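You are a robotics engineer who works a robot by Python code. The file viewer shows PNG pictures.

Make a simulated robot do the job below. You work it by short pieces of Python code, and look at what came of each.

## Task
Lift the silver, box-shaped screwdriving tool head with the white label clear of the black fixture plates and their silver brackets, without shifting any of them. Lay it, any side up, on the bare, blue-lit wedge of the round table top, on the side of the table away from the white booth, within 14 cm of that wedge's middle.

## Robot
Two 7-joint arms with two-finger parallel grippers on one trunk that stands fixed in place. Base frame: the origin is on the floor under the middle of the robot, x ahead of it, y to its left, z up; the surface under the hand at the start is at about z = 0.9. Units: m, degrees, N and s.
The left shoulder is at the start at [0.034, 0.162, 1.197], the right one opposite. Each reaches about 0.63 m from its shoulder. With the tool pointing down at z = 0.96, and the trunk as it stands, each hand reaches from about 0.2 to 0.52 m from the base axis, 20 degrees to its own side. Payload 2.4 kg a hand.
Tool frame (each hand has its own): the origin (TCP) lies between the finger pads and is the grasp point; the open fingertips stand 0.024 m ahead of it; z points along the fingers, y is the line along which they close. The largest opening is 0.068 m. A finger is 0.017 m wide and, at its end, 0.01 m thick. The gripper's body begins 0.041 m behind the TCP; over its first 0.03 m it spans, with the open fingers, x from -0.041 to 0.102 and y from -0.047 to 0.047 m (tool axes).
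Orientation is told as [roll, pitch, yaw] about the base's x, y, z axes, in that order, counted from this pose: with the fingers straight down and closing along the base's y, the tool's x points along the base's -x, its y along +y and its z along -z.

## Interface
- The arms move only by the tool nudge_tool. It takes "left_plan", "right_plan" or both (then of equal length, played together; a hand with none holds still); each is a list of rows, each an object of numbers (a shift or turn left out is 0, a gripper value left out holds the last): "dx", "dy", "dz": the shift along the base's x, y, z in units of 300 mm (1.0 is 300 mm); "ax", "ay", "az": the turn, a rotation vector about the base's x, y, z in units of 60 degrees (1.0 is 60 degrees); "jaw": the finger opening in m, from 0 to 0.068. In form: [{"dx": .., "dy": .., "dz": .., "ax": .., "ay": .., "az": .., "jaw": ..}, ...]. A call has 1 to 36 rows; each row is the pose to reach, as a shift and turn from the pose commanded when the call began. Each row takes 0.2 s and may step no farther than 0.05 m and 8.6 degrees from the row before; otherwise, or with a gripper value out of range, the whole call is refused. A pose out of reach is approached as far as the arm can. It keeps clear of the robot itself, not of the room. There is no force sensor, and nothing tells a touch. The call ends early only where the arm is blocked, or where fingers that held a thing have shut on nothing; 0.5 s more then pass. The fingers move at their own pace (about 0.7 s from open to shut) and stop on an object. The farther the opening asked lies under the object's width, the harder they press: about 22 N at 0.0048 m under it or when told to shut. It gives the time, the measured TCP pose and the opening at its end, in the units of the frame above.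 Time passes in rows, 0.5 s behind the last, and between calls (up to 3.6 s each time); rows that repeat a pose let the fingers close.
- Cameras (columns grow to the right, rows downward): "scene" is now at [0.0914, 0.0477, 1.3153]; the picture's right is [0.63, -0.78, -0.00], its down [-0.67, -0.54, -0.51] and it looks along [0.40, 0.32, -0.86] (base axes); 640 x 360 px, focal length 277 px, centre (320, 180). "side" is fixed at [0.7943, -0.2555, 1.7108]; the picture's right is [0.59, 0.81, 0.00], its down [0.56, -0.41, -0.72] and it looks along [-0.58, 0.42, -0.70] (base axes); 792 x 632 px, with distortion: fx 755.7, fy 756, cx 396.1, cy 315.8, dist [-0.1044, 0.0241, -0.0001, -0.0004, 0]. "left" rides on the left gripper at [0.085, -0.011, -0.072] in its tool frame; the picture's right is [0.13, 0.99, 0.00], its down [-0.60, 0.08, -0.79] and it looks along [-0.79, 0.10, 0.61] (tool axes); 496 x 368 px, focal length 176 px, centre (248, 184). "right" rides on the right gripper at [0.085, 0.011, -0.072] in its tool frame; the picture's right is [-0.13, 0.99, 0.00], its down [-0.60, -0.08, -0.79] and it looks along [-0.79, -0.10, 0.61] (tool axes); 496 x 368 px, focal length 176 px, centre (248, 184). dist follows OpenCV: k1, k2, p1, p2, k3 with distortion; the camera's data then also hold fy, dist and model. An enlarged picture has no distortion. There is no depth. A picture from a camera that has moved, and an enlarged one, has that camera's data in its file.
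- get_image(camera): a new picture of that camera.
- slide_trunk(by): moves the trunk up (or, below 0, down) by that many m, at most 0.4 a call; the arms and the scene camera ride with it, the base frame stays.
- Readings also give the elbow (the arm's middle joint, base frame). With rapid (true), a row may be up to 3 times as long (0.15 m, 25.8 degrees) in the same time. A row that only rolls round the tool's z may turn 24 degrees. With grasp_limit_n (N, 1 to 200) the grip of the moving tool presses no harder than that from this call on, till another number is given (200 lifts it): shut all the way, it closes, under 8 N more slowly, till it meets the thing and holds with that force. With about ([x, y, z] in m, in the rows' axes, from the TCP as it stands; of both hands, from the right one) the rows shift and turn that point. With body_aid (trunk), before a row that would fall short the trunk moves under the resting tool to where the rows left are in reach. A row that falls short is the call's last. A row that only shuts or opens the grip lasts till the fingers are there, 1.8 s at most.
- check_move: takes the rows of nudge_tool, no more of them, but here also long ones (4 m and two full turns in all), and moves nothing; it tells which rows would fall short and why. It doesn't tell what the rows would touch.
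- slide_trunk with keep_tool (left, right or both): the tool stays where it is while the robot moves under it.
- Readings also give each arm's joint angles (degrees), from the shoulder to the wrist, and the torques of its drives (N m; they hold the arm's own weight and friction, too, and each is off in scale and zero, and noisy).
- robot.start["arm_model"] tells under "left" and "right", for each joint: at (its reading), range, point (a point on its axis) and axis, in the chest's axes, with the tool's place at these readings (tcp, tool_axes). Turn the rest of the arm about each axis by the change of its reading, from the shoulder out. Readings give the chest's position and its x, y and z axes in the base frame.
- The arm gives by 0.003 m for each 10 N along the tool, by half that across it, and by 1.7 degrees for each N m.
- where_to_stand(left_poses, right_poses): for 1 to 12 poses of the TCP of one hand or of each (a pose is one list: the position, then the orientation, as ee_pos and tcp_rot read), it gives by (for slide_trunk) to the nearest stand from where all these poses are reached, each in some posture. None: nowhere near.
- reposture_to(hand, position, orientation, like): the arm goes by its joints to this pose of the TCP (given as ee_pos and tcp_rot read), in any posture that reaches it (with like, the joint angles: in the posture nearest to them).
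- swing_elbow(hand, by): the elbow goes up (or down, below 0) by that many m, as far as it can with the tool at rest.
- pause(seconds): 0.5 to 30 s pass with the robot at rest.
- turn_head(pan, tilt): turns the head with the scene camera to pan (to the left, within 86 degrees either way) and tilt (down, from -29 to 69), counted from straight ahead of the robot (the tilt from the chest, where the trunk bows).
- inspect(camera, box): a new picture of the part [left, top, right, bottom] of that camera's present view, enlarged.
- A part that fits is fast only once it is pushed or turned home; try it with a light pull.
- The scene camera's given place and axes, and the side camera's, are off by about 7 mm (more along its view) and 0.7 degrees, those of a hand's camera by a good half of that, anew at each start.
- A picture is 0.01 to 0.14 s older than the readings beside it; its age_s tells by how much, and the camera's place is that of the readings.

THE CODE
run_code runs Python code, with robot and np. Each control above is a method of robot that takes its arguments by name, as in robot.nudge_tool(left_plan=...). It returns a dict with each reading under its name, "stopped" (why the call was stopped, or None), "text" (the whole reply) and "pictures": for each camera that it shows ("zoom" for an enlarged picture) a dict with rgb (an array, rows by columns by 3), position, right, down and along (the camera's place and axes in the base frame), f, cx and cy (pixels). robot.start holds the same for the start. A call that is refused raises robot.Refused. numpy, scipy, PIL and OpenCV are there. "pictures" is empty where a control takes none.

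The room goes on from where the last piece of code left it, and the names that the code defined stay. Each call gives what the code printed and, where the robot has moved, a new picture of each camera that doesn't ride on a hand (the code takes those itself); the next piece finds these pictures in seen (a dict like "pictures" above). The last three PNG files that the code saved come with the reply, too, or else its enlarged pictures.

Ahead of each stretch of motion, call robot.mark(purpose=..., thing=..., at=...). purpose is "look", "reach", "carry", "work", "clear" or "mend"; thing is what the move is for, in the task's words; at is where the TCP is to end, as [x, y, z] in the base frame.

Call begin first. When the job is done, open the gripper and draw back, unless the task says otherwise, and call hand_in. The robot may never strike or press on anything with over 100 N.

Request:
begin()

```text
The code runs in /workdir/runs/start0.
clock: 0.0
left_ee_pos: [0.2951, 0.324, 1.1782]
left_tcp_rot: [0.0, 0.1, -0.1]
left_grip_width: 0.0684
left_joint angles: [131.3, 75.8, -98.9, 100.1, 104.7, -115.6, 27.0]
left_joint torques: [3.38, -3.77, 4.53, -0.63, 0.07, -0.04, -0.02]
left_elbow: [0.1022, 0.3847, 1.2444]
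right_ee_pos: [0.3268, -0.0011, 1.2514]
right_tcp_rot: [-0.1, 0.1, 0.0]
right_grip_width: 0.068
right_joint angles: [121.4, 11.3, -74.8, 75.4, -66.4, 115.1, -106.8]
right_joint torques: [7.62, 0.16, 2.99, -1.11, 0.08, 0.0, 0.05]
right_elbow: [0.2425, -0.1842, 1.3151]
trunk travel left (down, up): [-0.411, 0.439]
chest position: [0.0191, 0.0019, 1.1976]
chest axes: [[0.998, -0.0001, -0.063], [0.0, 1.0, -0.0021], [0.063, 0.0021, 0.998]]
head pan, tilt: [38.7, 59.1]
at 0 s; pictures: scene, side
```

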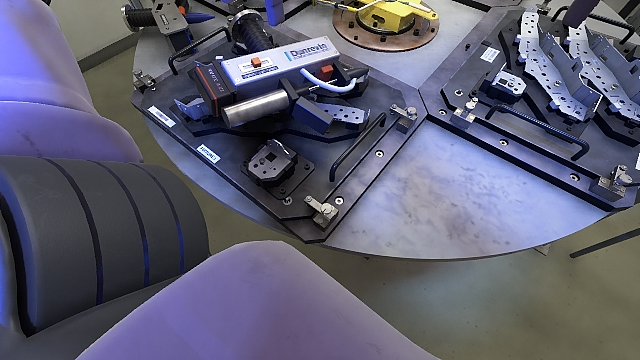

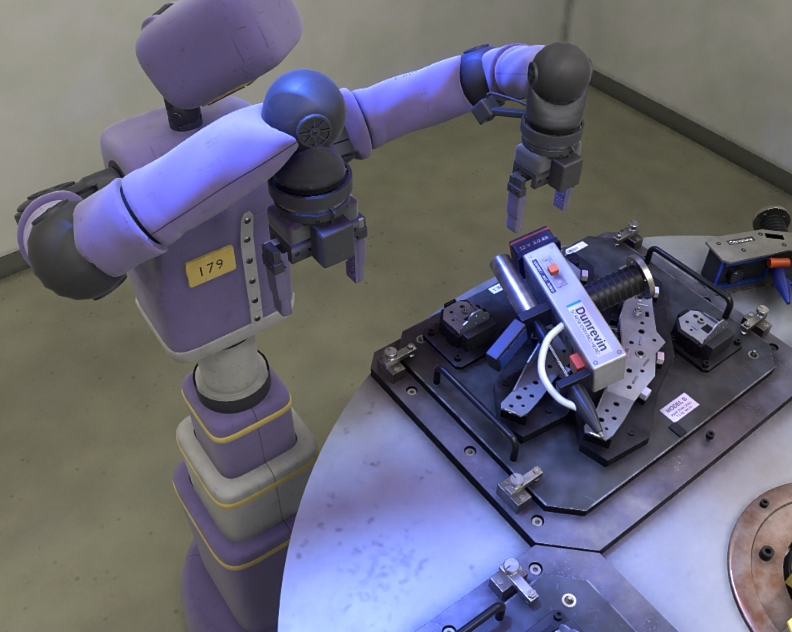

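```python
print(robot.start.keys())
for k,v in robot.start.items():
    if k not in('pictures','text'): print(k,v)
for c,p in robot.start['pictures'].items():
    print(c,{k:v for k,v in p.items() if k!='rgb'})
from PIL import Image
z1=robot.inspect(camera='side',box=[460,200,700,460])
z2=robot.inspect(camera='scene',box=[160,0,400,160])
print(z1['text']);print(z2['text'])
for z in (z1,z2):
    p=z['pictures']['zoom'];print(p['rgb'].shape,{k:v for k,v in p.items() if k!='rgb'})
```

```text
dict_keys(['stopped', 'text', 'clock', 'left_ee_pos', 'left_tcp_rot', 'left_grip_width', 'left_joint angles', 'left_joint torques', 'left_elbow', 'right_ee_pos', 'right_tcp_rot', 'right_grip_width', 'right_joint angles', 'right_joint torques', 'right_elbow', 'trunk travel left (down, up)', 'chest position', 'chest axes', 'head pan, tilt', 'pictures', 'arm_model'])
stopped None
clock 0.0
left_ee_pos [0.2951, 0.324, 1.1782]
left_tcp_rot [0.0, 0.1, -0.1]
left_grip_width 0.0684
left_joint angles [131.3, 75.8, -98.9, 100.1, 104.7, -115.6, 27.0]
left_joint torques [3.38, -3.77, 4.53, -0.63, 0.07, -0.04, -0.02]
left_elbow [0.1022, 0.3847, 1.2444]
right_ee_pos [0.3268, -0.0011, 1.2514]
right_tcp_rot [-0.1, 0.1, 0.0]
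right_grip_width 0.068
right_joint angles [121.4, 11.3, -74.8, 75.4, -66.4, 115.1, -106.8]
right_joint torques [7.62, 0.16, 2.99, -1.11, 0.08, 0.0, 0.05]
right_elbow [0.2425, -0.1842, 1.3151]
trunk travel left (down, up) [-0.411, 0.439]
chest position [0.0191, 0.0019, 1.1976]
chest axes [[0.998, -0.0001, -0.063], [0.0, 1.0, -0.0021], [0.063, 0.0021, 0.998]]
head pan, tilt [38.7, 59.1]
arm_model {'left': {'at': [131.32, 75.75, -98.86, 100.11, 104.68, -115.57, 26.96], 'range': [[-66.0, 170.0], [-23.0, 147.0], [-147.0, 147.0], [2.0, 144.0], [-164.0, 164.0], [-115.0, 115.0], [-172.0, 172.0]], 'point': [[0.0149, 0.0986, 0.0003], [0.0149, 0.1598, 0.0004], [0.0281, 0.2293, 0.0123], [0.0804, 0.3851, 0.0536], [0.1435, 0.38, 0.0943], [0.2597, 0.3184, 0.1668], [0.2634, 0.3186, 0.1119]], 'axis': [[0.0001, -1.0, -0.0021], [-0.6634, -0.0016, 0.7483], [-0.184, -0.9689, -0.1653], [0.5438, 0.0397, -0.8383], [-0.7738, 0.4105, -0.4825], [-0.4522, -0.8913, -0.0332], [-0.0663, -0.0035, 0.9978]], 'slides': [False, False, False, False, False, False, False], 'tcp': [0.2707, 0.319, 0.0011], 'tool_axes': [[-0.9978, 0.0, -0.0663], [-0.0002, 1.0, 0.0035], [0.0663, 0.0035, -0.9978]]}, 'right': {'at': [121.37, 11.29, -74.77, 75.39, -66.41, 115.14, -106.8], 'range': [[-66.0, 170.0], [-23.0, 147.0], [-147.0, 147.0], [2.0, 144.0], [-164.0, 164.0], [-115.0, 115.0], [-172.0, 172.0]], 'point': [[0.0149, -0.1036, -0.0001], [0.0149, -0.1647, -0.0002], [0.0749, -0.1788, 0.0366], [0.2153, -0.187, 0.1312], [0.2528, -0.1371, 0.1734], [0.2877, -0.0071, 0.24], [0.2914, -0.007, 0.1851]], 'axis': [[0.0001, -1.0, -0.0021], [0.5243, 0.0018, -0.8516], [0.8351, -0.1967, 0.5137], [-0.5496, -0.2594, 0.7941], [0.2329, 0.8653, 0.4438], [-0.9552, 0.2892, -0.0627], [0.0664, 0.0029, -0.9978]], 'slides': [False, False, False, False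, False, False, False], 'tcp': [0.2987, -0.0067, 0.0744], 'tool_axes': [[-0.9978, 0.0002, -0.0664], [0.0, 1.0, 0.0029], [0.0664, 0.0029, -0.9978]]}}
scene {'position': array([0.0914, 0.0477, 1.3153]), 'right': array([ 0.6257, -0.78  , -0.0011]), 'down': array([-0.6715, -0.5379, -0.5097]), 'along': array([ 0.397 ,  0.3196, -0.8604]), 'f': 277.3, 'cx': 320.0, 'cy': 180.0, 'age_s': 0.036}
right {'position': array([0.2417, 0.01  , 1.3236]), 'right': array([ 0.13  ,  0.9915, -0.0016]), 'down': array([ 0.6034, -0.0779,  0.7936]), 'along': array([ 0.7868, -0.1041, -0.6085]), 'f': 176.4, 'cx': 248.0, 'cy': 184.0, 'age_s': 0.041}
left {'position': array([0.2125, 0.3133, 1.2503]), 'right': array([-0.1301,  0.9915, -0.0012]), 'down': array([0.6047, 0.0803, 0.7924]), 'along': array([ 0.7858,  0.1024, -0.61  ]), 'f': 176.4, 'cx': 248.0, 'cy': 184.0, 'age_s': 0.053}
side {'position': array([ 0.7943, -0.2555,  1.7108]), 'right': array([0.588 , 0.8088, 0.    ]), 'down': array([ 0.5641, -0.4101, -0.7167]), 'along': array([-0.5797,  0.4214, -0.6974]), 'f': 755.7, 'cx': 396.1, 'cy': 315.8, 'fy': 756.0, 'dist': array([-1.044e-01,  2.410e-02, -1.000e-04, -4.000e-04,  0.000e+00]), 'model': 'radial', 'age_s': 0.078}
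2.38 times; it has an f, cx and cy of its own
2.25 times; it has an f, cx and cy of its own
(632, 792, 3) {'position': array([ 0.7943, -0.2555,  1.7108]), 'right': array([0.588 , 0.8088, 0.    ]), 'down': array([ 0.5641, -0.4101, -0.7167]), 'along': array([-0.5797,  0.4214, -0.6974]), 'f': 1801.0, 'cx': -50.2, 'cy': 281.3, 'age_s': 0.078}
(360, 640, 3) {'position': array([0.0914, 0.0477, 1.3153]), 'right': array([ 0.6257, -0.78  , -0.0011]), 'down': array([-0.6715, -0.5379, -0.5097]), 'along': array([ 0.397 ,  0.3196, -0.8604]), 'f': 623.8, 'cx': 410.0, 'cy': 405.0, 'age_s': 0.036}
at 0 s; pictures: 002_zoom.png, 003_zoom.png
```

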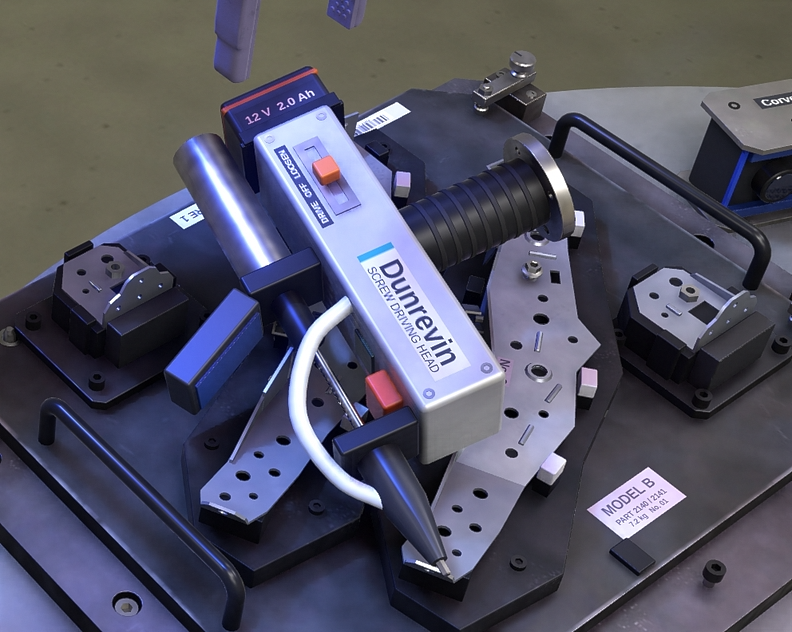

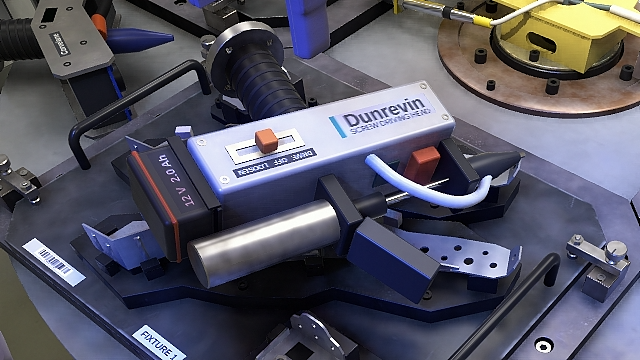

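```python
P={}
for c in ('left','right'):
    r=robot.get_image(camera=c); P[c]=r['pictures'][c]
    Image.fromarray(P[c]['rgb']).resize((992,736),Image.LANCZOS).save(c+'.png')
P['z1']=z1['pictures']['zoom'];P['z2']=z2['pictures']['zoom']
P['side']=robot.start['pictures']['side'];P['scene']=robot.start['pictures']['scene']
Image.fromarray(P['scene']['rgb']).resize((1280,720),Image.LANCZOS).save('scene.png')
```

```text
at 0 s; pictures: left.png, right.png, scene.png
```

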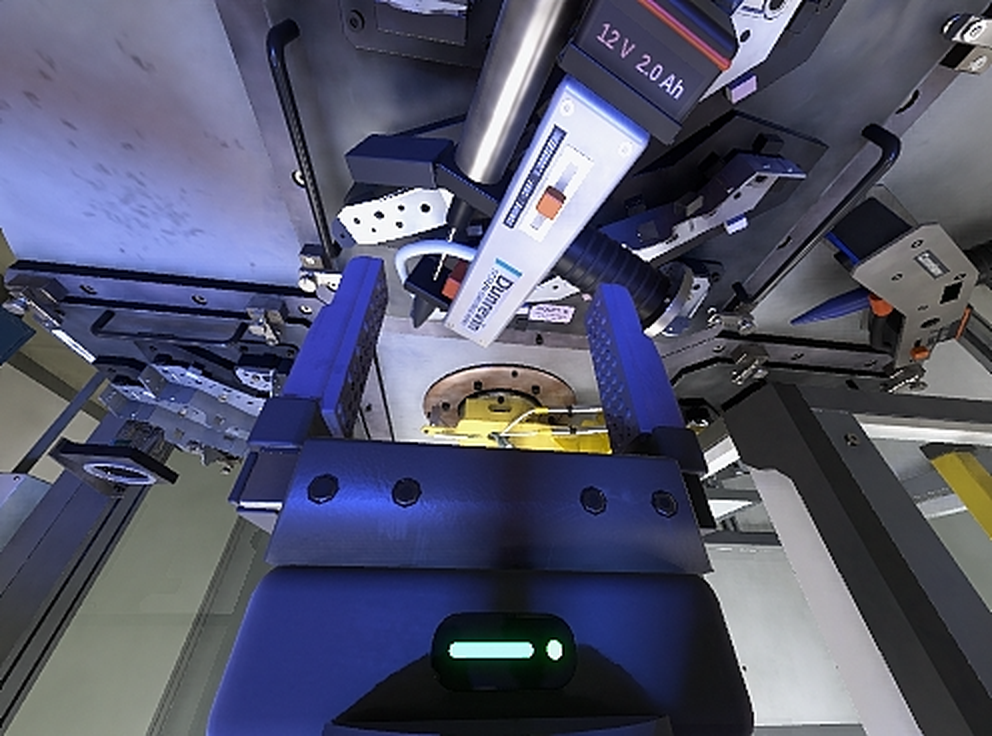

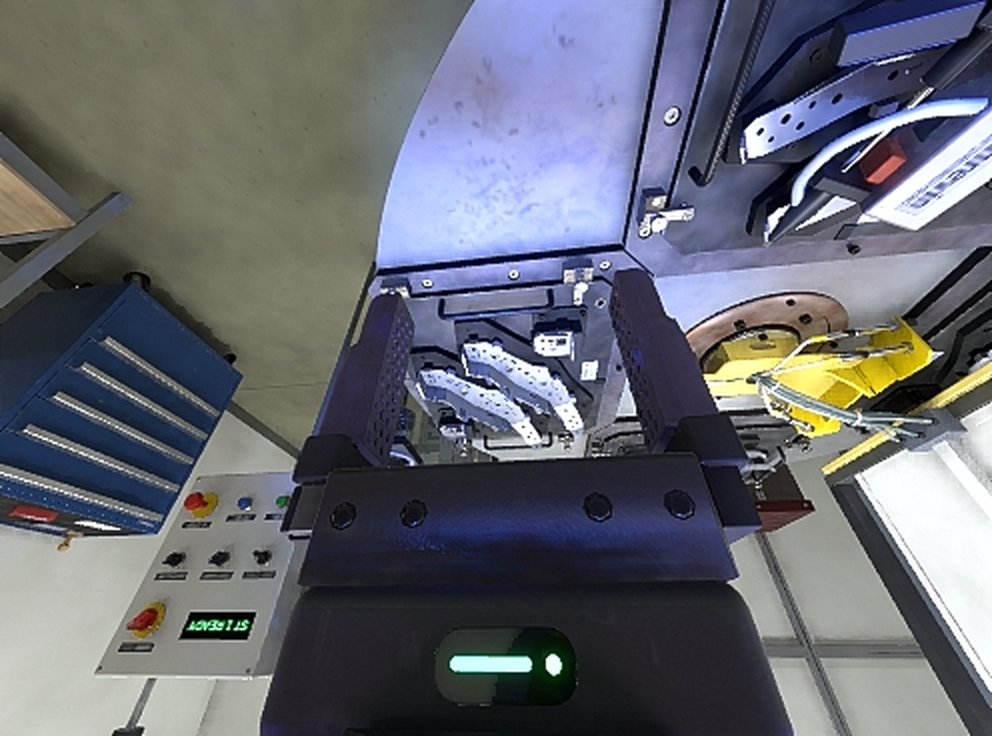

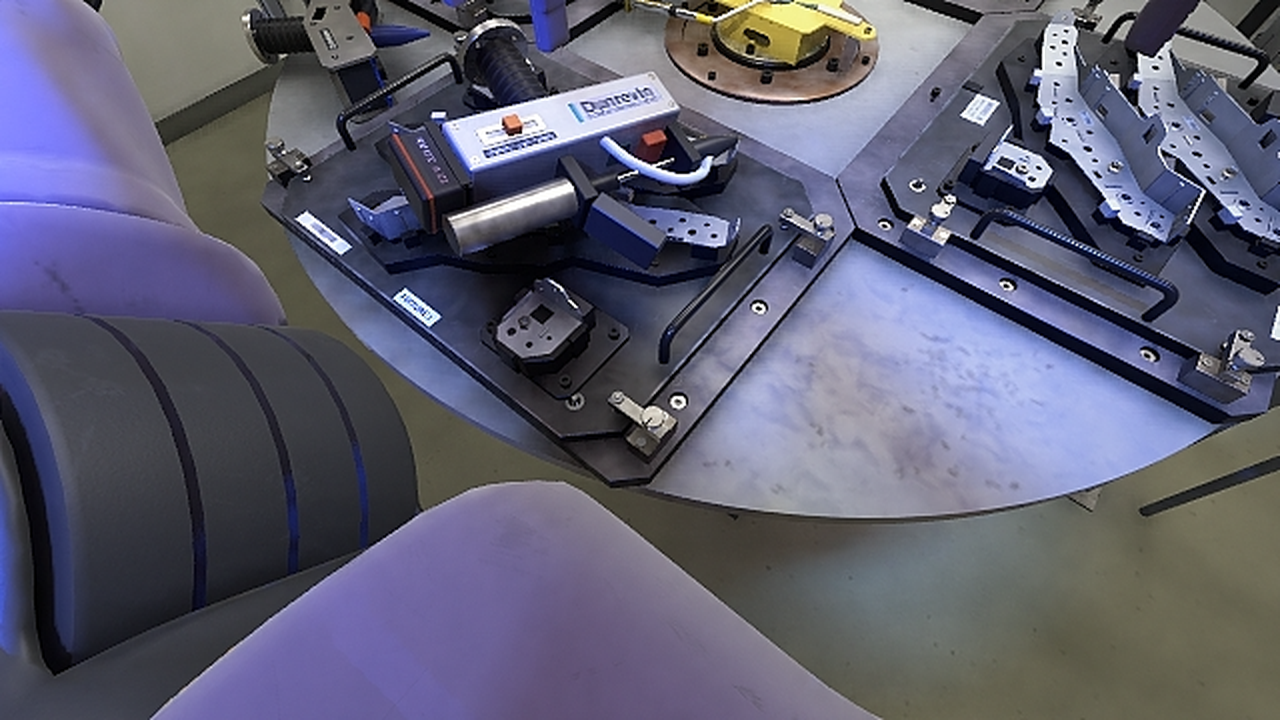

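```python
import cv2
def ray(p,uv):
    u,v=uv
    fx=p['f'];fy=p.get('fy',fx)
    if 'dist' in p:
        K=np.array([[fx,0,p['cx']],[0,fy,p['cy']],[0,0,1]])
        x,y=cv2.undistortPoints(np.array([[[u,v]]],float),K,np.array(p['dist']))[0,0]
    else: x,y=(u-p['cx'])/fx,(v-p['cy'])/fy
    d=x*np.array(p['right'])+y*np.array(p['down'])+np.array(p['along'])
    return np.array(p['position']),d/np.linalg.norm(d)
def proj(p,X):
    X=np.atleast_2d(X)-p['position']
    c=np.stack([X@p['right'],X@p['down'],X@p['along']],1)
    x,y=c[:,0]/c[:,2],c[:,1]/c[:,2]
    if 'dist' in p:
        k1,k2,p1,p2,k3=p['dist'];r2=x*x+y*y;s=1+k1*r2+k2*r2*r2+k3*r2**3
        x,y=x*s+2*p1*x*y+p2*(r2+2*x*x),y*s+p1*(r2+2*y*y)+2*p2*x*y
    return np.stack([x*p['f']+p['cx'],y*p.get('fy',p['f'])+p['cy']],1)
def tri(*obs):
    A=np.zeros((3,3));b=np.zeros(3);R=[]
    for k,uv in obs:
        o,d=ray(P[k],uv);M=np.eye(3)-np.outer(d,d);A+=M;b+=M@o;R.append((M,o))
    X=np.linalg.solve(A,b)
    return X.round(4),[round(float(np.linalg.norm(M@(X-o))),4) for M,o in R]
def onz(k,uv,z):
    o,d=ray(P[k],uv);return (o+d*(z-o[2])/d[2]).round(4)
print('screw back-cyl',tri(('z1',(273,139)),('z2',(226,181)),('left',(567/2,106/2))))
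print('screw back-neck',tri(('z1',(321,116)),('z2',(203,142)),('left',(626/2,149/2))))
print('screw front-cyl',tri(('z1',(429,393)),('z2',(444,115)),('left',(453/2,323/2))))
print('screw front-neck',tri(('z1',(487,368)),('z2',(421,87)),('left',(485/2,338/2))))
print('switch',tri(('z1',(326,166)),('z2',(266,137)),('left',(548/2,206/2))))
for n,c,box in (('z3','left',[180,0,400,190]),('z4','right',[330,0,496,140]),('z5','side',[260,340,620,632])):
    P[n]=robot.inspect(camera=c,box=box)['pictures']['zoom']
```

```text
screw back-cyl (array([0.267 , 0.3504, 1.0519]), [0.0075, 0.0105, 0.0043])
screw back-neck (array([0.2766, 0.3796, 1.0617]), [0.0064, 0.0111, 0.0055])
screw front-cyl (array([0.4396, 0.3016, 1.0265]), [0.0054, 0.0076, 0.0028])
screw front-neck (array([0.4488, 0.3316, 1.0331]), [0.0063, 0.0083, 0.0024])
switch (array([0.3083, 0.3513, 1.0605]), [0.0067, 0.0093, 0.0033])
at 0 s; pictures: 006_zoom.png, 007_zoom.png, 008_zoom.png
```

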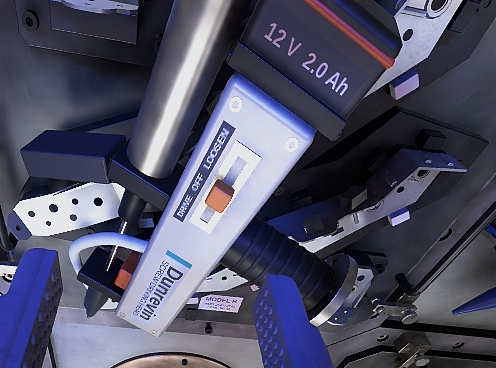

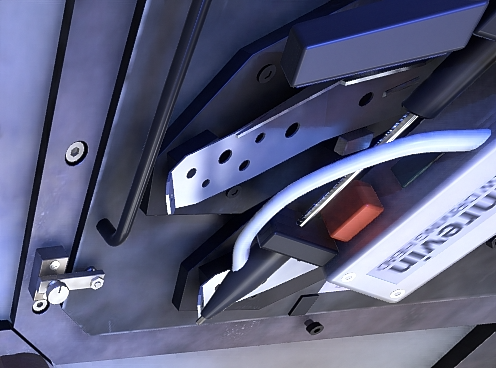

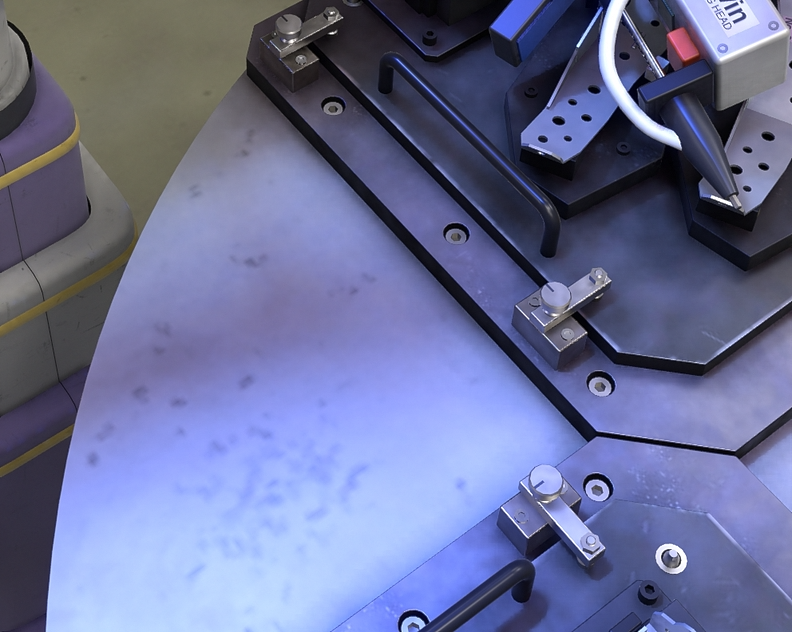

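```python
def zoom(n,c,box,s=2):
    P[n]=robot.inspect(camera=c,box=box)['pictures']['zoom'];P[n]['cam']=c
    im=Image.fromarray(P[n]['rgb']);im.resize((im.width*s,im.height*s),Image.LANCZOS).save(n+'.png')
zoom('z6','scene',[290,80,640,270])
zoom('z7','right',[170,0,400,170])
zoom('z8','left',[0,0,240,190])
```

```text
at 0 s; pictures: z6.png, z7.png, z8.png
```

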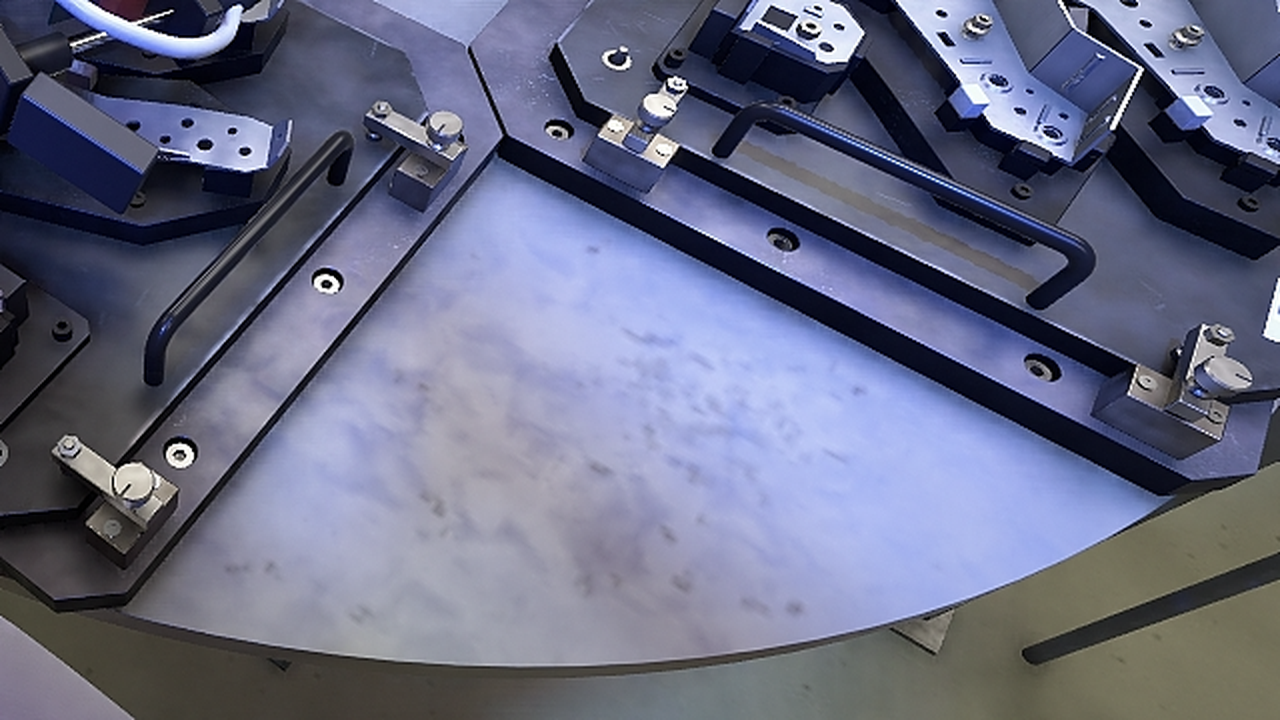

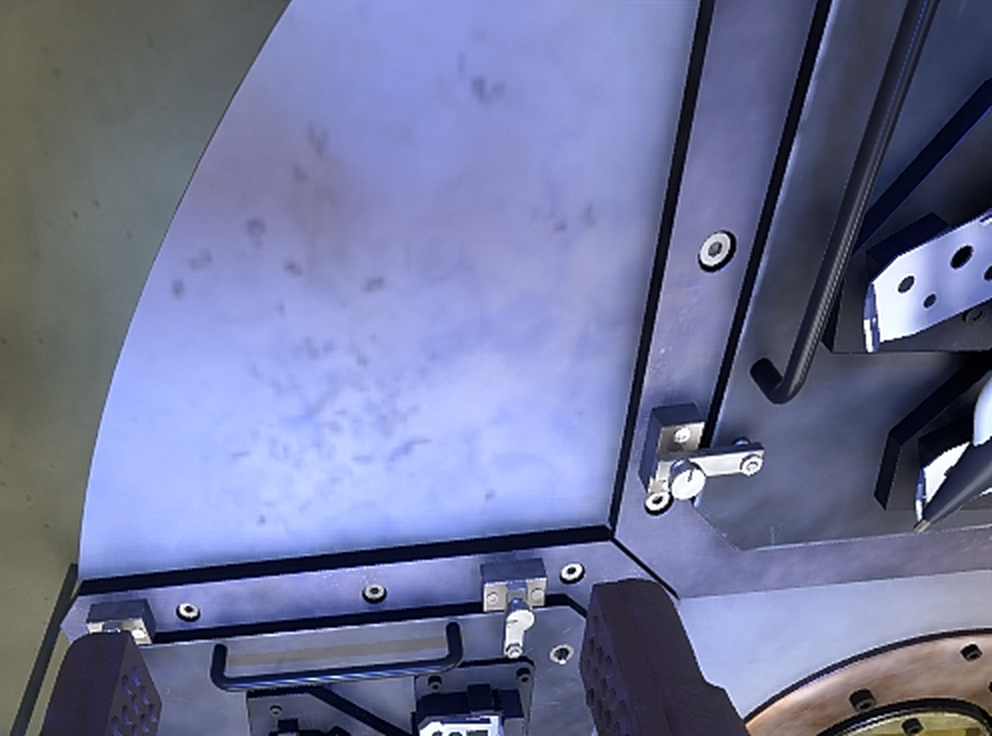

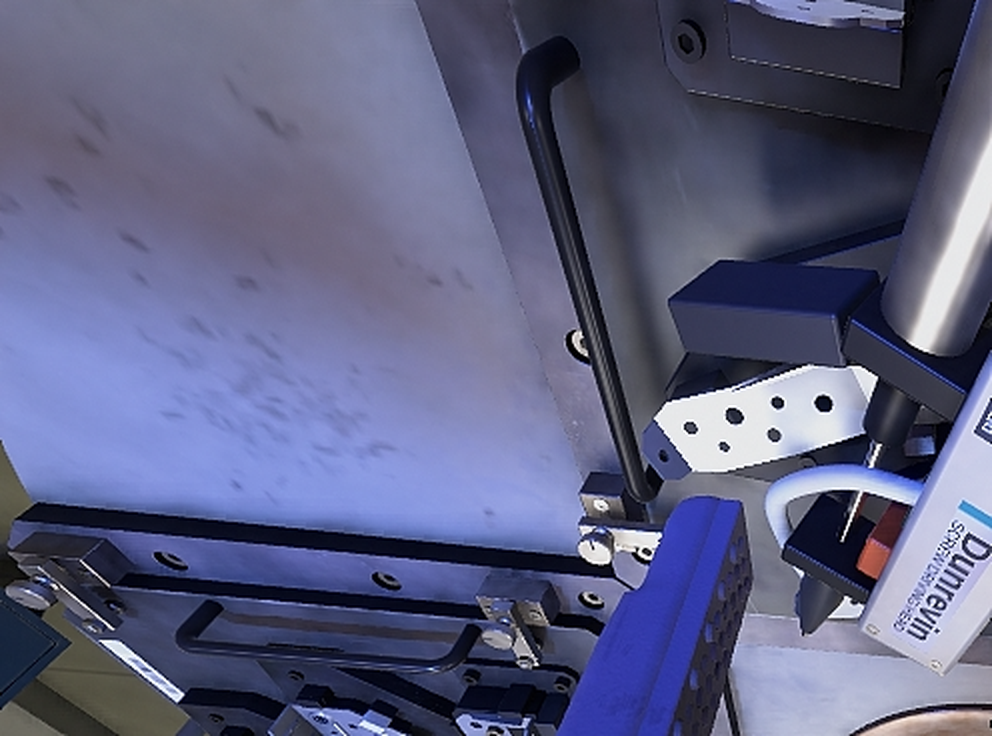

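```python
from scipy.optimize import least_squares
from scipy.spatial.transform import Rotation as Rot
for n,c in dict(z1='side',z2='scene',z3='left',z4='right',z5='side',side='side',scene='scene',left='left',right='right').items(): P[n]['cam']=c
h=lambda u,v:((u+.5)/2-.5,(v+.5)/2-.5)
OBS={
's1':[('z5',(461,485)),('z6',h(593,249)),('z7',h(490,496)),('z8',h(489,512))],
's2':[('z5',(246,381)),('z6',h(600,468)),('z7',h(374,285)),('z8',h(248,284))],
's3':[('z5',(179,402)),('z6',h(668,533)),('z7',h(293,267)),('z8',h(132,240))],
's4':[('z5',(92,460)),('z6',h(795,608)),('z7',h(178,289))],
's5':[('z5',(140,392)),('z6',h(680,584)),('z7',h(255,229)),('z8',h(60,186))],
'b1m':[('z5',(456,237)),('z6',h(326,284)),('z7',h(714,249))],
'b1o':[('z5',(333,108)),('z6',h(179,455))],
'b1i':[('z5',(600,386)),('z7',h(657,501))],
'b2i':[('z5',(597,489)),('z6',h(557,131)),('z7',h(571,573)),('z8',h(591,600))],
'b2m':[('z5',(413,627)),('z6',h(783,242)),('z7',h(374,593)),('z8',h(385,581))],
'b2o':[('z6',h(1041,369)),('z7',h(188,611))],
'k1':[('z5',(555,293)),('z6',h(445,123)),('z7',h(687,482)),('z8',h(593,547))],
'k1o':[('z5',(288,24)),('z6',h(133,481))],
'k2':[('z5',(546,478)),('z6',h(658,104)),('z7',h(519,619)),('z8',h(496,639))],
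'h1':[('z1',(244,475)),('z4',(226,156)),('z6',h(205,144)),('z8',h(734,416))],
'h2':[('z1',(225,497)),('z4',(191,173)),('z6',h(243,153)),('z8',h(690,428))],
'bc':[('z1',(273,139)),('z2',(226,181)),('z3',(236,104))],
'bn':[('z1',(321,116)),('z2',(203,142)),('z3',(293,144))],
'fc':[('z1',(429,393)),('z2',(444,115)),('z8',h(873,629)),('z4',(349,277))],
'fn':[('z1',(487,368)),('z2',(421,87)),('z8',h(936,665)),('z4',(397,293))],
'tip':[('z1',(451,579)),('z2',(526,154)),('z4',(198,323))],
}
cams=['side','scene','left','right']
P0={k:dict(v) for k,v in P.items()}
def adj(p,x):
    q=dict(p);R=Rot.from_rotvec(x[3:]).as_matrix()
    q['position']=p['position']+x[:3]
    for a in('right','down','along'): q[a]=R@p[a]
    return q
def BA():
    names=list(OBS)
    X0=np.array([tri(*OBS[n])[0] for n in names])
    def res(x):
        C={c:x[6*i:6*i+6] for i,c in enumerate(cams)};X=x[24:].reshape(-1,3)
        Q={k:adj(p,C[p['cam']]) for k,p in P0.items()}
        r=[]
        for n,Xi in zip(names,X):
            for k,uv in OBS[n]: r+=list((proj(Q[k],Xi)[0]-uv)/(1.3 if Q[k]['cam']=='side' else .8))
        for c in cams:
            s=1 if c in('side','scene') else .55
            r+=list(C[c][:3]/(.005*s))+list(C[c][3:]/np.radians(.45*s))
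        return np.array(r)
    s=least_squares(res,np.r_[np.zeros(24),X0.ravel()],x_scale=.01)
    return {c:s.x[6*i:6*i+6] for i,c in enumerate(cams)},dict(zip(names,s.x[24:].reshape(-1,3))),s
C,X,s=BA()
print(np.sqrt(np.mean(s.fun**2)),np.abs(s.fun).max())
for c in C:print(c,C[c][:3].round(4),np.degrees(C[c][3:]).round(2))
for n in X:print(n,X[n].round(4))
for k in P0:P[k]=adj(P0[k],C[P0[k]['cam']])
```

```text
0.6592553220167282 3.224247423074547
side [-0.0043  0.0013 -0.0026] [ 0.19 -0.04 -0.03]
scene [-0.0102  0.0017  0.0161] [ 0.55 -0.07  0.08]
left [ 0.0033  0.0018 -0.0009] [-0.    0.    0.08]
right [ 0.0011 -0.0028 -0.0032] [-0.23 -0.03  0.07]
s1 [0.5064 0.0634 0.8993]
s2 [0.3868 0.0046 0.8999]
s3 [ 0.3746 -0.0336  0.9001]
s4 [ 0.3764 -0.0911  0.8996]
s5 [ 0.3567 -0.048   0.8995]
b1m [0.3872 0.1588 0.9137]
b1o [0.2626 0.1591 0.9143]
b1i [0.5124 0.158  0.9151]
b2i [0.5562 0.1142 0.9155]
b2m [ 0.5558 -0.0115  0.9161]
b2o [ 0.557  -0.1361  0.914 ]
k1 [0.4721 0.1534 0.9618]
k1o [0.221  0.1537 0.9619]
k2 [0.5506 0.0755 0.9621]
h1 [0.384  0.2378 0.9657]
h2 [0.3905 0.2186 0.9675]
bc [0.2652 0.354  1.0601]
bn [0.2744 0.3828 1.0703]
fc [0.4373 0.3048 1.0348]
fn [0.4471 0.3344 1.0425]
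tip [0.5021 0.2652 0.9814]
at 0 s; pictures: none, as the robot has not moved
```

```python
zoom('t1','side',[475,215,675,375],2)
zoom('t2','side',[500,310,670,450],2)
zoom('t3','scene',[180,5,390,140],2)
```

```text
at 0 s; pictures: t1.png, t2.png, t3.png
```

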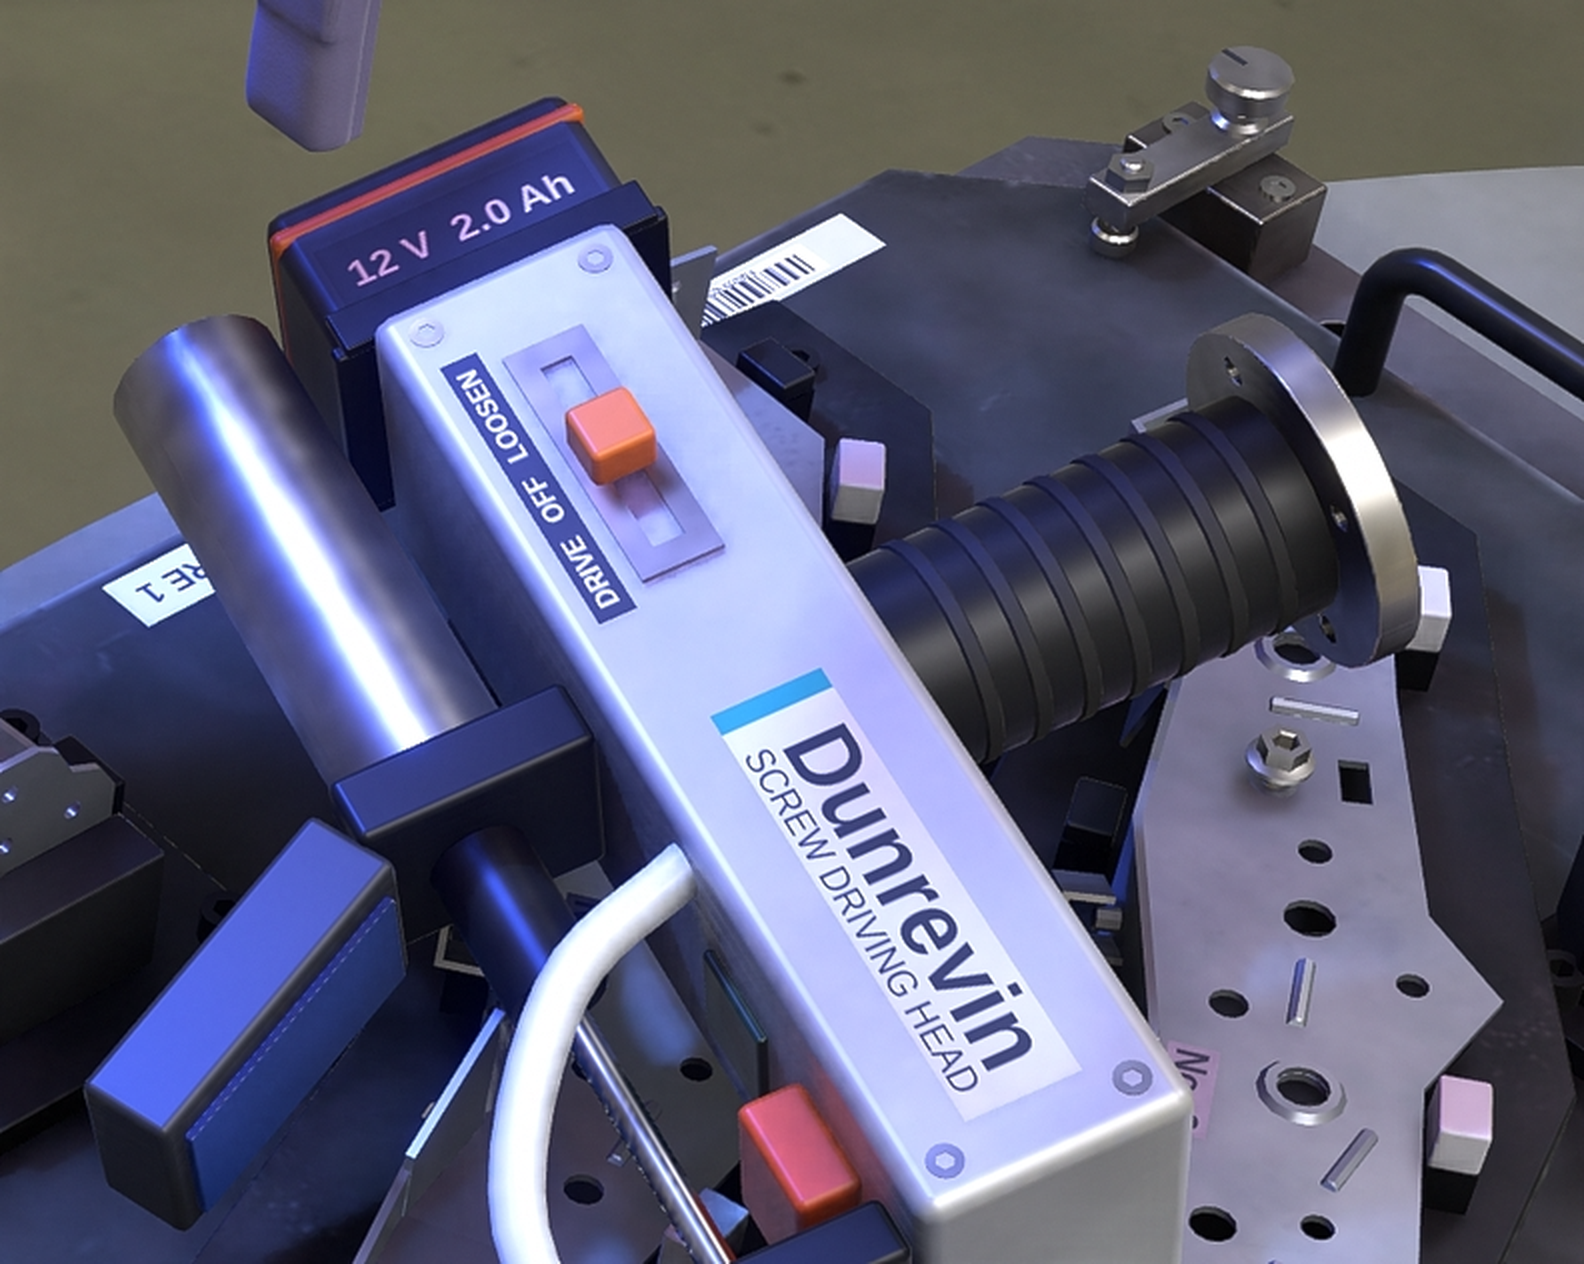

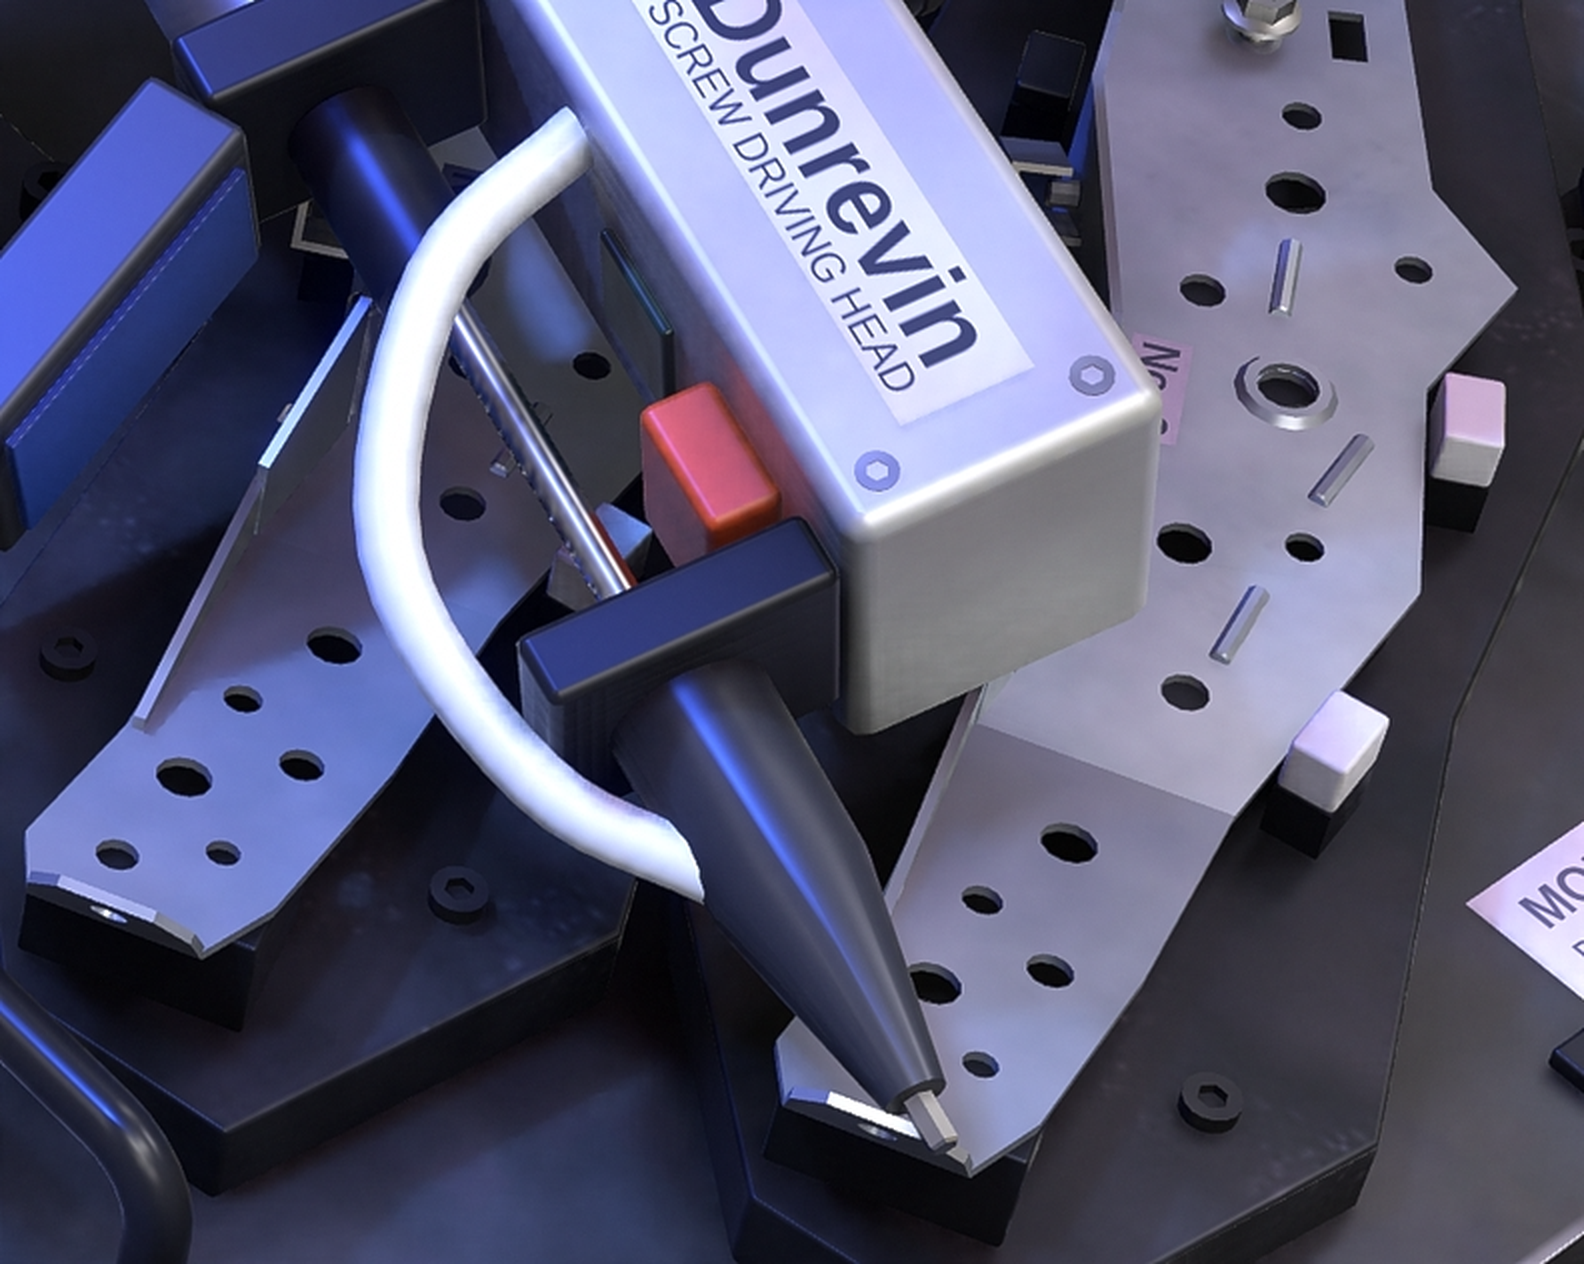

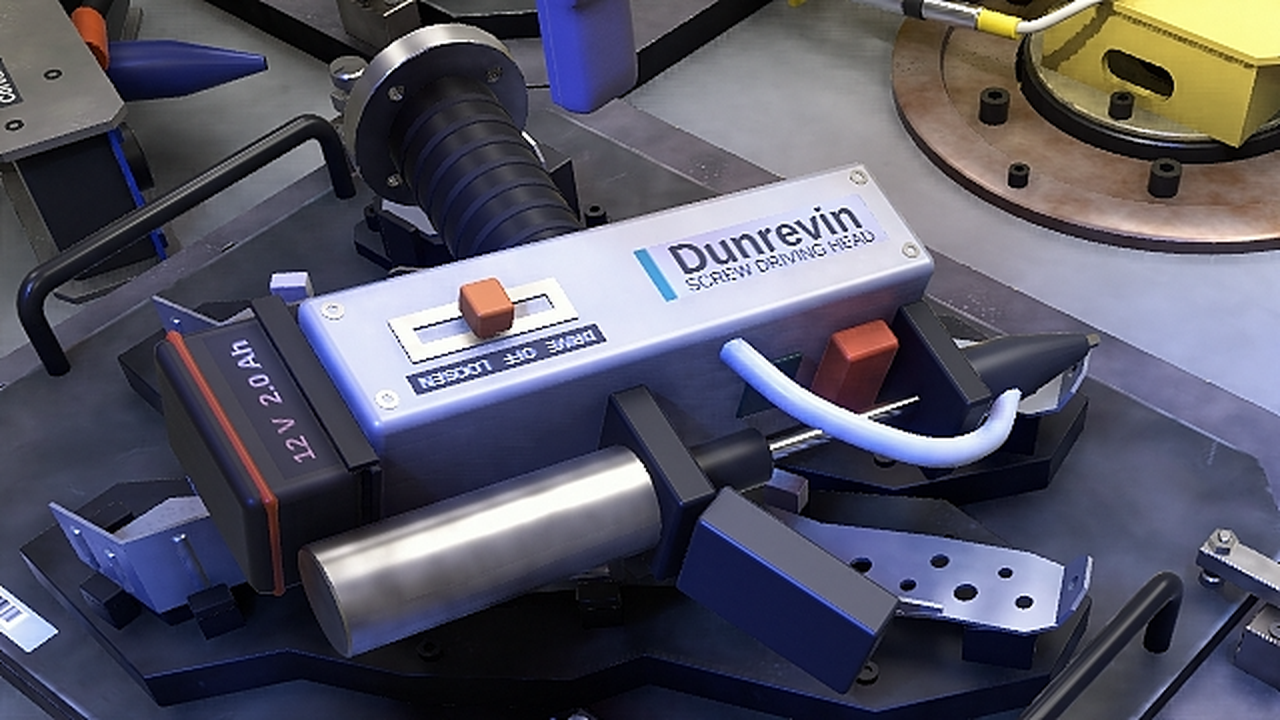

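```python
for k in('t1','t2','t3'):
    P0[k]=dict(P[k]);P[k]=adj(P0[k],C[P0[k]['cam']])
OBS['bc']=[('t1',h(426,331)),('t3',h(387,399)),('z3',(236,104))]
OBS['bn']=[('t1',h(595,259)),('t3',h(333,310)),('z3',(293,144))]
OBS['fc']=[('t1',h(945,1161)),('t3',h(911,250)),('z8',h(873,629)),('z4',(349,277))]
OBS['fn']=[('t1',h(1133,1078)),('t3',h(859,177)),('z8',h(936,665)),('z4',(397,293))]
OBS['l1']=[('t1',h(711,716)),('t3',h(667,302)),('z8',h(961,500))]
OBS['l2']=[('t1',h(820,668)),('t3',h(633,252))]
OBS['kf']=[('t1',h(1250,70)),('t3',h(346,66))]
C,X,s=BA()
print(np.sqrt(np.mean(s.fun**2)),np.abs(s.fun).max())
for c in C:print(c,C[c][:3].round(4),np.degrees(C[c][3:]).round(2))
for k in P0:P[k]=adj(P0[k],C[P0[k]['cam']])
for n in X:print(n,X[n].round(4))
O=(X['bc']+X['bn']+X['fc']+X['fn'])/4
u=X['fc']+X['fn']-X['bc']-X['bn'];u/=np.linalg.norm(u)
v=X['bn']+X['fn']-X['bc']-X['fc'];print('dot',v@u/np.linalg.norm(v));v-=u*(v@u);v/=np.linalg.norm(v)
w=np.cross(u,v);RT=np.stack([u,v,w],1);print(O,RT)
loc=lambda x:((np.array(x)-O)@RT).round(4)
for n in('bc','bn','fc','fn','l1','l2','tip'):print(n,loc(X[n]))
pts={
'midblk top back inner':[('t1',h(556,686)),('t3',h(612,394))],
'midblk top front inner':[('t1',h(590,738)),('t3',h(644,386))],
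'midblk top front outer':[('t1',h(366,838)),('t3',h(714,492))],
'midblk top back outer':[('t1',h(334,783)),('t3',h(682,503))],
'frontblk top front outer':[('t2',h(557,698)),('t3',h(990,393))],
'frontblk top back outer':[('t2',h(522,642)),('t3',h(968,402))],
'frontblk top back inner':[('t2',h(800,519)),('t3',h(902,307))],
'hose root':[('t1',h(684,868)),('t3',h(731,349))],
'cam top 1':[('t1',h(315,820)),('t3',h(702,523))],
'cam top 2':[('t1',h(388,862)),('t3',h(727,488))],
'cam top 3':[('t1',h(162,1133)),('t3',h(897,598))],
'cam top 4':[('t1',h(87,1085)),('t3',h(879,635))],
'cam bottom 4':[('t1',h(104,1186)),('t3',h(845,694))],
'red top back outer':[('t2',h(643,410)),('t3',h(845,355))],
'red top front outer':[('t2',h(712,527)),('t3',h(897,341))],
'switch top':[('t1',h(610,421)),('t3',h(485,297))],
'batt stripe cyl':[('t1',h(275,243)),('t3',h(272,500))],
'batt stripe neck':[('t1',h(580,110)),('t3',h(172,333))],
'flange hole1':[('t1',h(1233,370)),('t3',h(396,93))],
'flange hole2':[('t1',h(1338,518)),('t3',h(494,74))],
}
for n,o in pts.items():
    x,e=tri(*o);print(n,x,loc(x),e)
```

```text
2.9975013795715886 19.21614800486815
side [-0.0036  0.0377  0.0139] [-2.82  0.12 -0.47]
scene [-0.016  -0.027   0.0042] [ 3.22 -0.93  1.13]
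left [0.0036 0.0031 0.0021] [ 0.2   0.34 -0.39]
right [ 0.0023 -0.0063 -0.0075] [ 0.34  0.29 -0.69]
s1 [0.5053 0.0612 0.8959]
s2 [0.384  0.0029 0.8978]
s3 [ 0.371  -0.0349  0.8987]
s4 [ 0.3713 -0.0913  0.8987]
s5 [ 0.3529 -0.049   0.8985]
b1m [0.388  0.1568 0.9093]
b1o [0.2624 0.1558 0.9085]
b1i [0.5135 0.155  0.9106]
b2i [0.5566 0.1117 0.912 ]
b2m [ 0.5531 -0.0131  0.9127]
b2o [ 0.5516 -0.135   0.9089]
k1 [0.4734 0.1511 0.9582]
k1o [0.2205 0.1495 0.9552]
k2 [0.55   0.0734 0.9594]
h1 [0.3869 0.2368 0.9602]
h2 [0.393  0.2172 0.9624]
bc [0.2679 0.3582 1.0511]
bn [0.2783 0.3891 1.0602]
fc [0.443  0.304  1.0298]
fn [0.4533 0.3333 1.0388]
tip [0.5062 0.2631 0.9776]
l1 [0.3601 0.3351 1.0427]
l2 [0.3662 0.3536 1.0483]
kf [0.3452 0.4647 1.0896]
dot -0.005026255815560436
[0.36061758 0.34613269 1.04494982] [[ 0.94758317  0.31865594  0.02333496]
 [-0.29786311  0.90745156 -0.29632623]
 [-0.11560146  0.27384313  0.95480168]]
bc [-0.0922 -0.0169  0.0001]
bn [-0.0926  0.0169 -0.0001]
fc [ 0.0923 -0.0162 -0.0001]
fn [0.0924 0.0162 0.0001]
l1 [ 0.0031 -0.0107  0.0011]
l2 [0.0027 0.0095 0.0011]
tip [ 0.1705 -0.0474 -0.0363]
midblk top back inner [0.3295 0.3327 1.0278] [-0.0235 -0.0268 -0.0131] [0.0014, 0.0014]
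midblk top front inner [0.3405 0.33   1.0257] [-0.012  -0.0263 -0.0141] [0.0012, 0.0012]
midblk top front outer [0.3275 0.2915 1.0139] [-0.0115 -0.0686 -0.0142] [0.0006, 0.0006]
midblk top back outer [0.3162 0.2944 1.0158] [-0.0233 -0.0691 -0.0135] [0.0008, 0.0008]
frontblk top front outer [0.4308 0.2602 1.002 ] [ 0.0971 -0.0674 -0.0139] [0.0003, 0.0003]
frontblk top back outer [0.4214 0.2626 1.003 ] [ 0.0873 -0.0679 -0.0139] [0.0002, 0.0002]
frontblk top back inner [0.435  0.3007 1.0148] [ 0.0875 -0.0258 -0.0136] [0.0012, 0.0012]
hose root [0.3714 0.3207 1.0256] [ 0.02   -0.0249 -0.0107] [0.0012, 0.0012]
cam top 1 [0.3176 0.2887 1.0108] [-0.0197 -0.0752 -0.0166] [0.0016, 0.0016]
cam top 2 [0.3329 0.2914 1.0122] [-0.0062 -0.0675 -0.0157] [0.0009, 0.0009]
cam top 3 [0.343  0.2325 0.9938] [ 0.0231 -0.1227 -0.0156] [0.002, 0.002]
cam top 4 [0.3278 0.2285 0.9936] [ 0.0099 -0.1313 -0.0149] [0.0032, 0.0032]
cam bottom 4 [0.325  0.2387 0.9604] [ 0.008  -0.132  -0.0497] [0.001, 0.001]
red top back outer [0.4059 0.3014 1.0116] [ 0.0601 -0.0353 -0.0175] [0.0018, 0.0018]
red top front outer [0.4255 0.295  1.009 ] [ 0.0809 -0.0356 -0.0177] [0.0016, 0.0016]
switch top [0.3106 0.3593 1.0601] [-0.0531  0.0002  0.0094] [0.002, 0.002]
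batt stripe cyl [0.2253 0.3637 1.0399] [-0.1329 -0.0286 -0.0132] [0.0016, 0.0016]
batt stripe neck [0.2437 0.4198 1.0572] [-0.1341  0.0329 -0.0129] [0.005, 0.005]
flange hole1 [0.3646 0.453  1.0637] [-0.0302  0.1034 -0.0137] [0.0079, 0.0079]
flange hole2 [0.3974 0.4422 1.0597] [ 0.0045  0.1029 -0.0135] [0.0078, 0.0078]
at 0 s; pictures: none, as the robot has not moved
```

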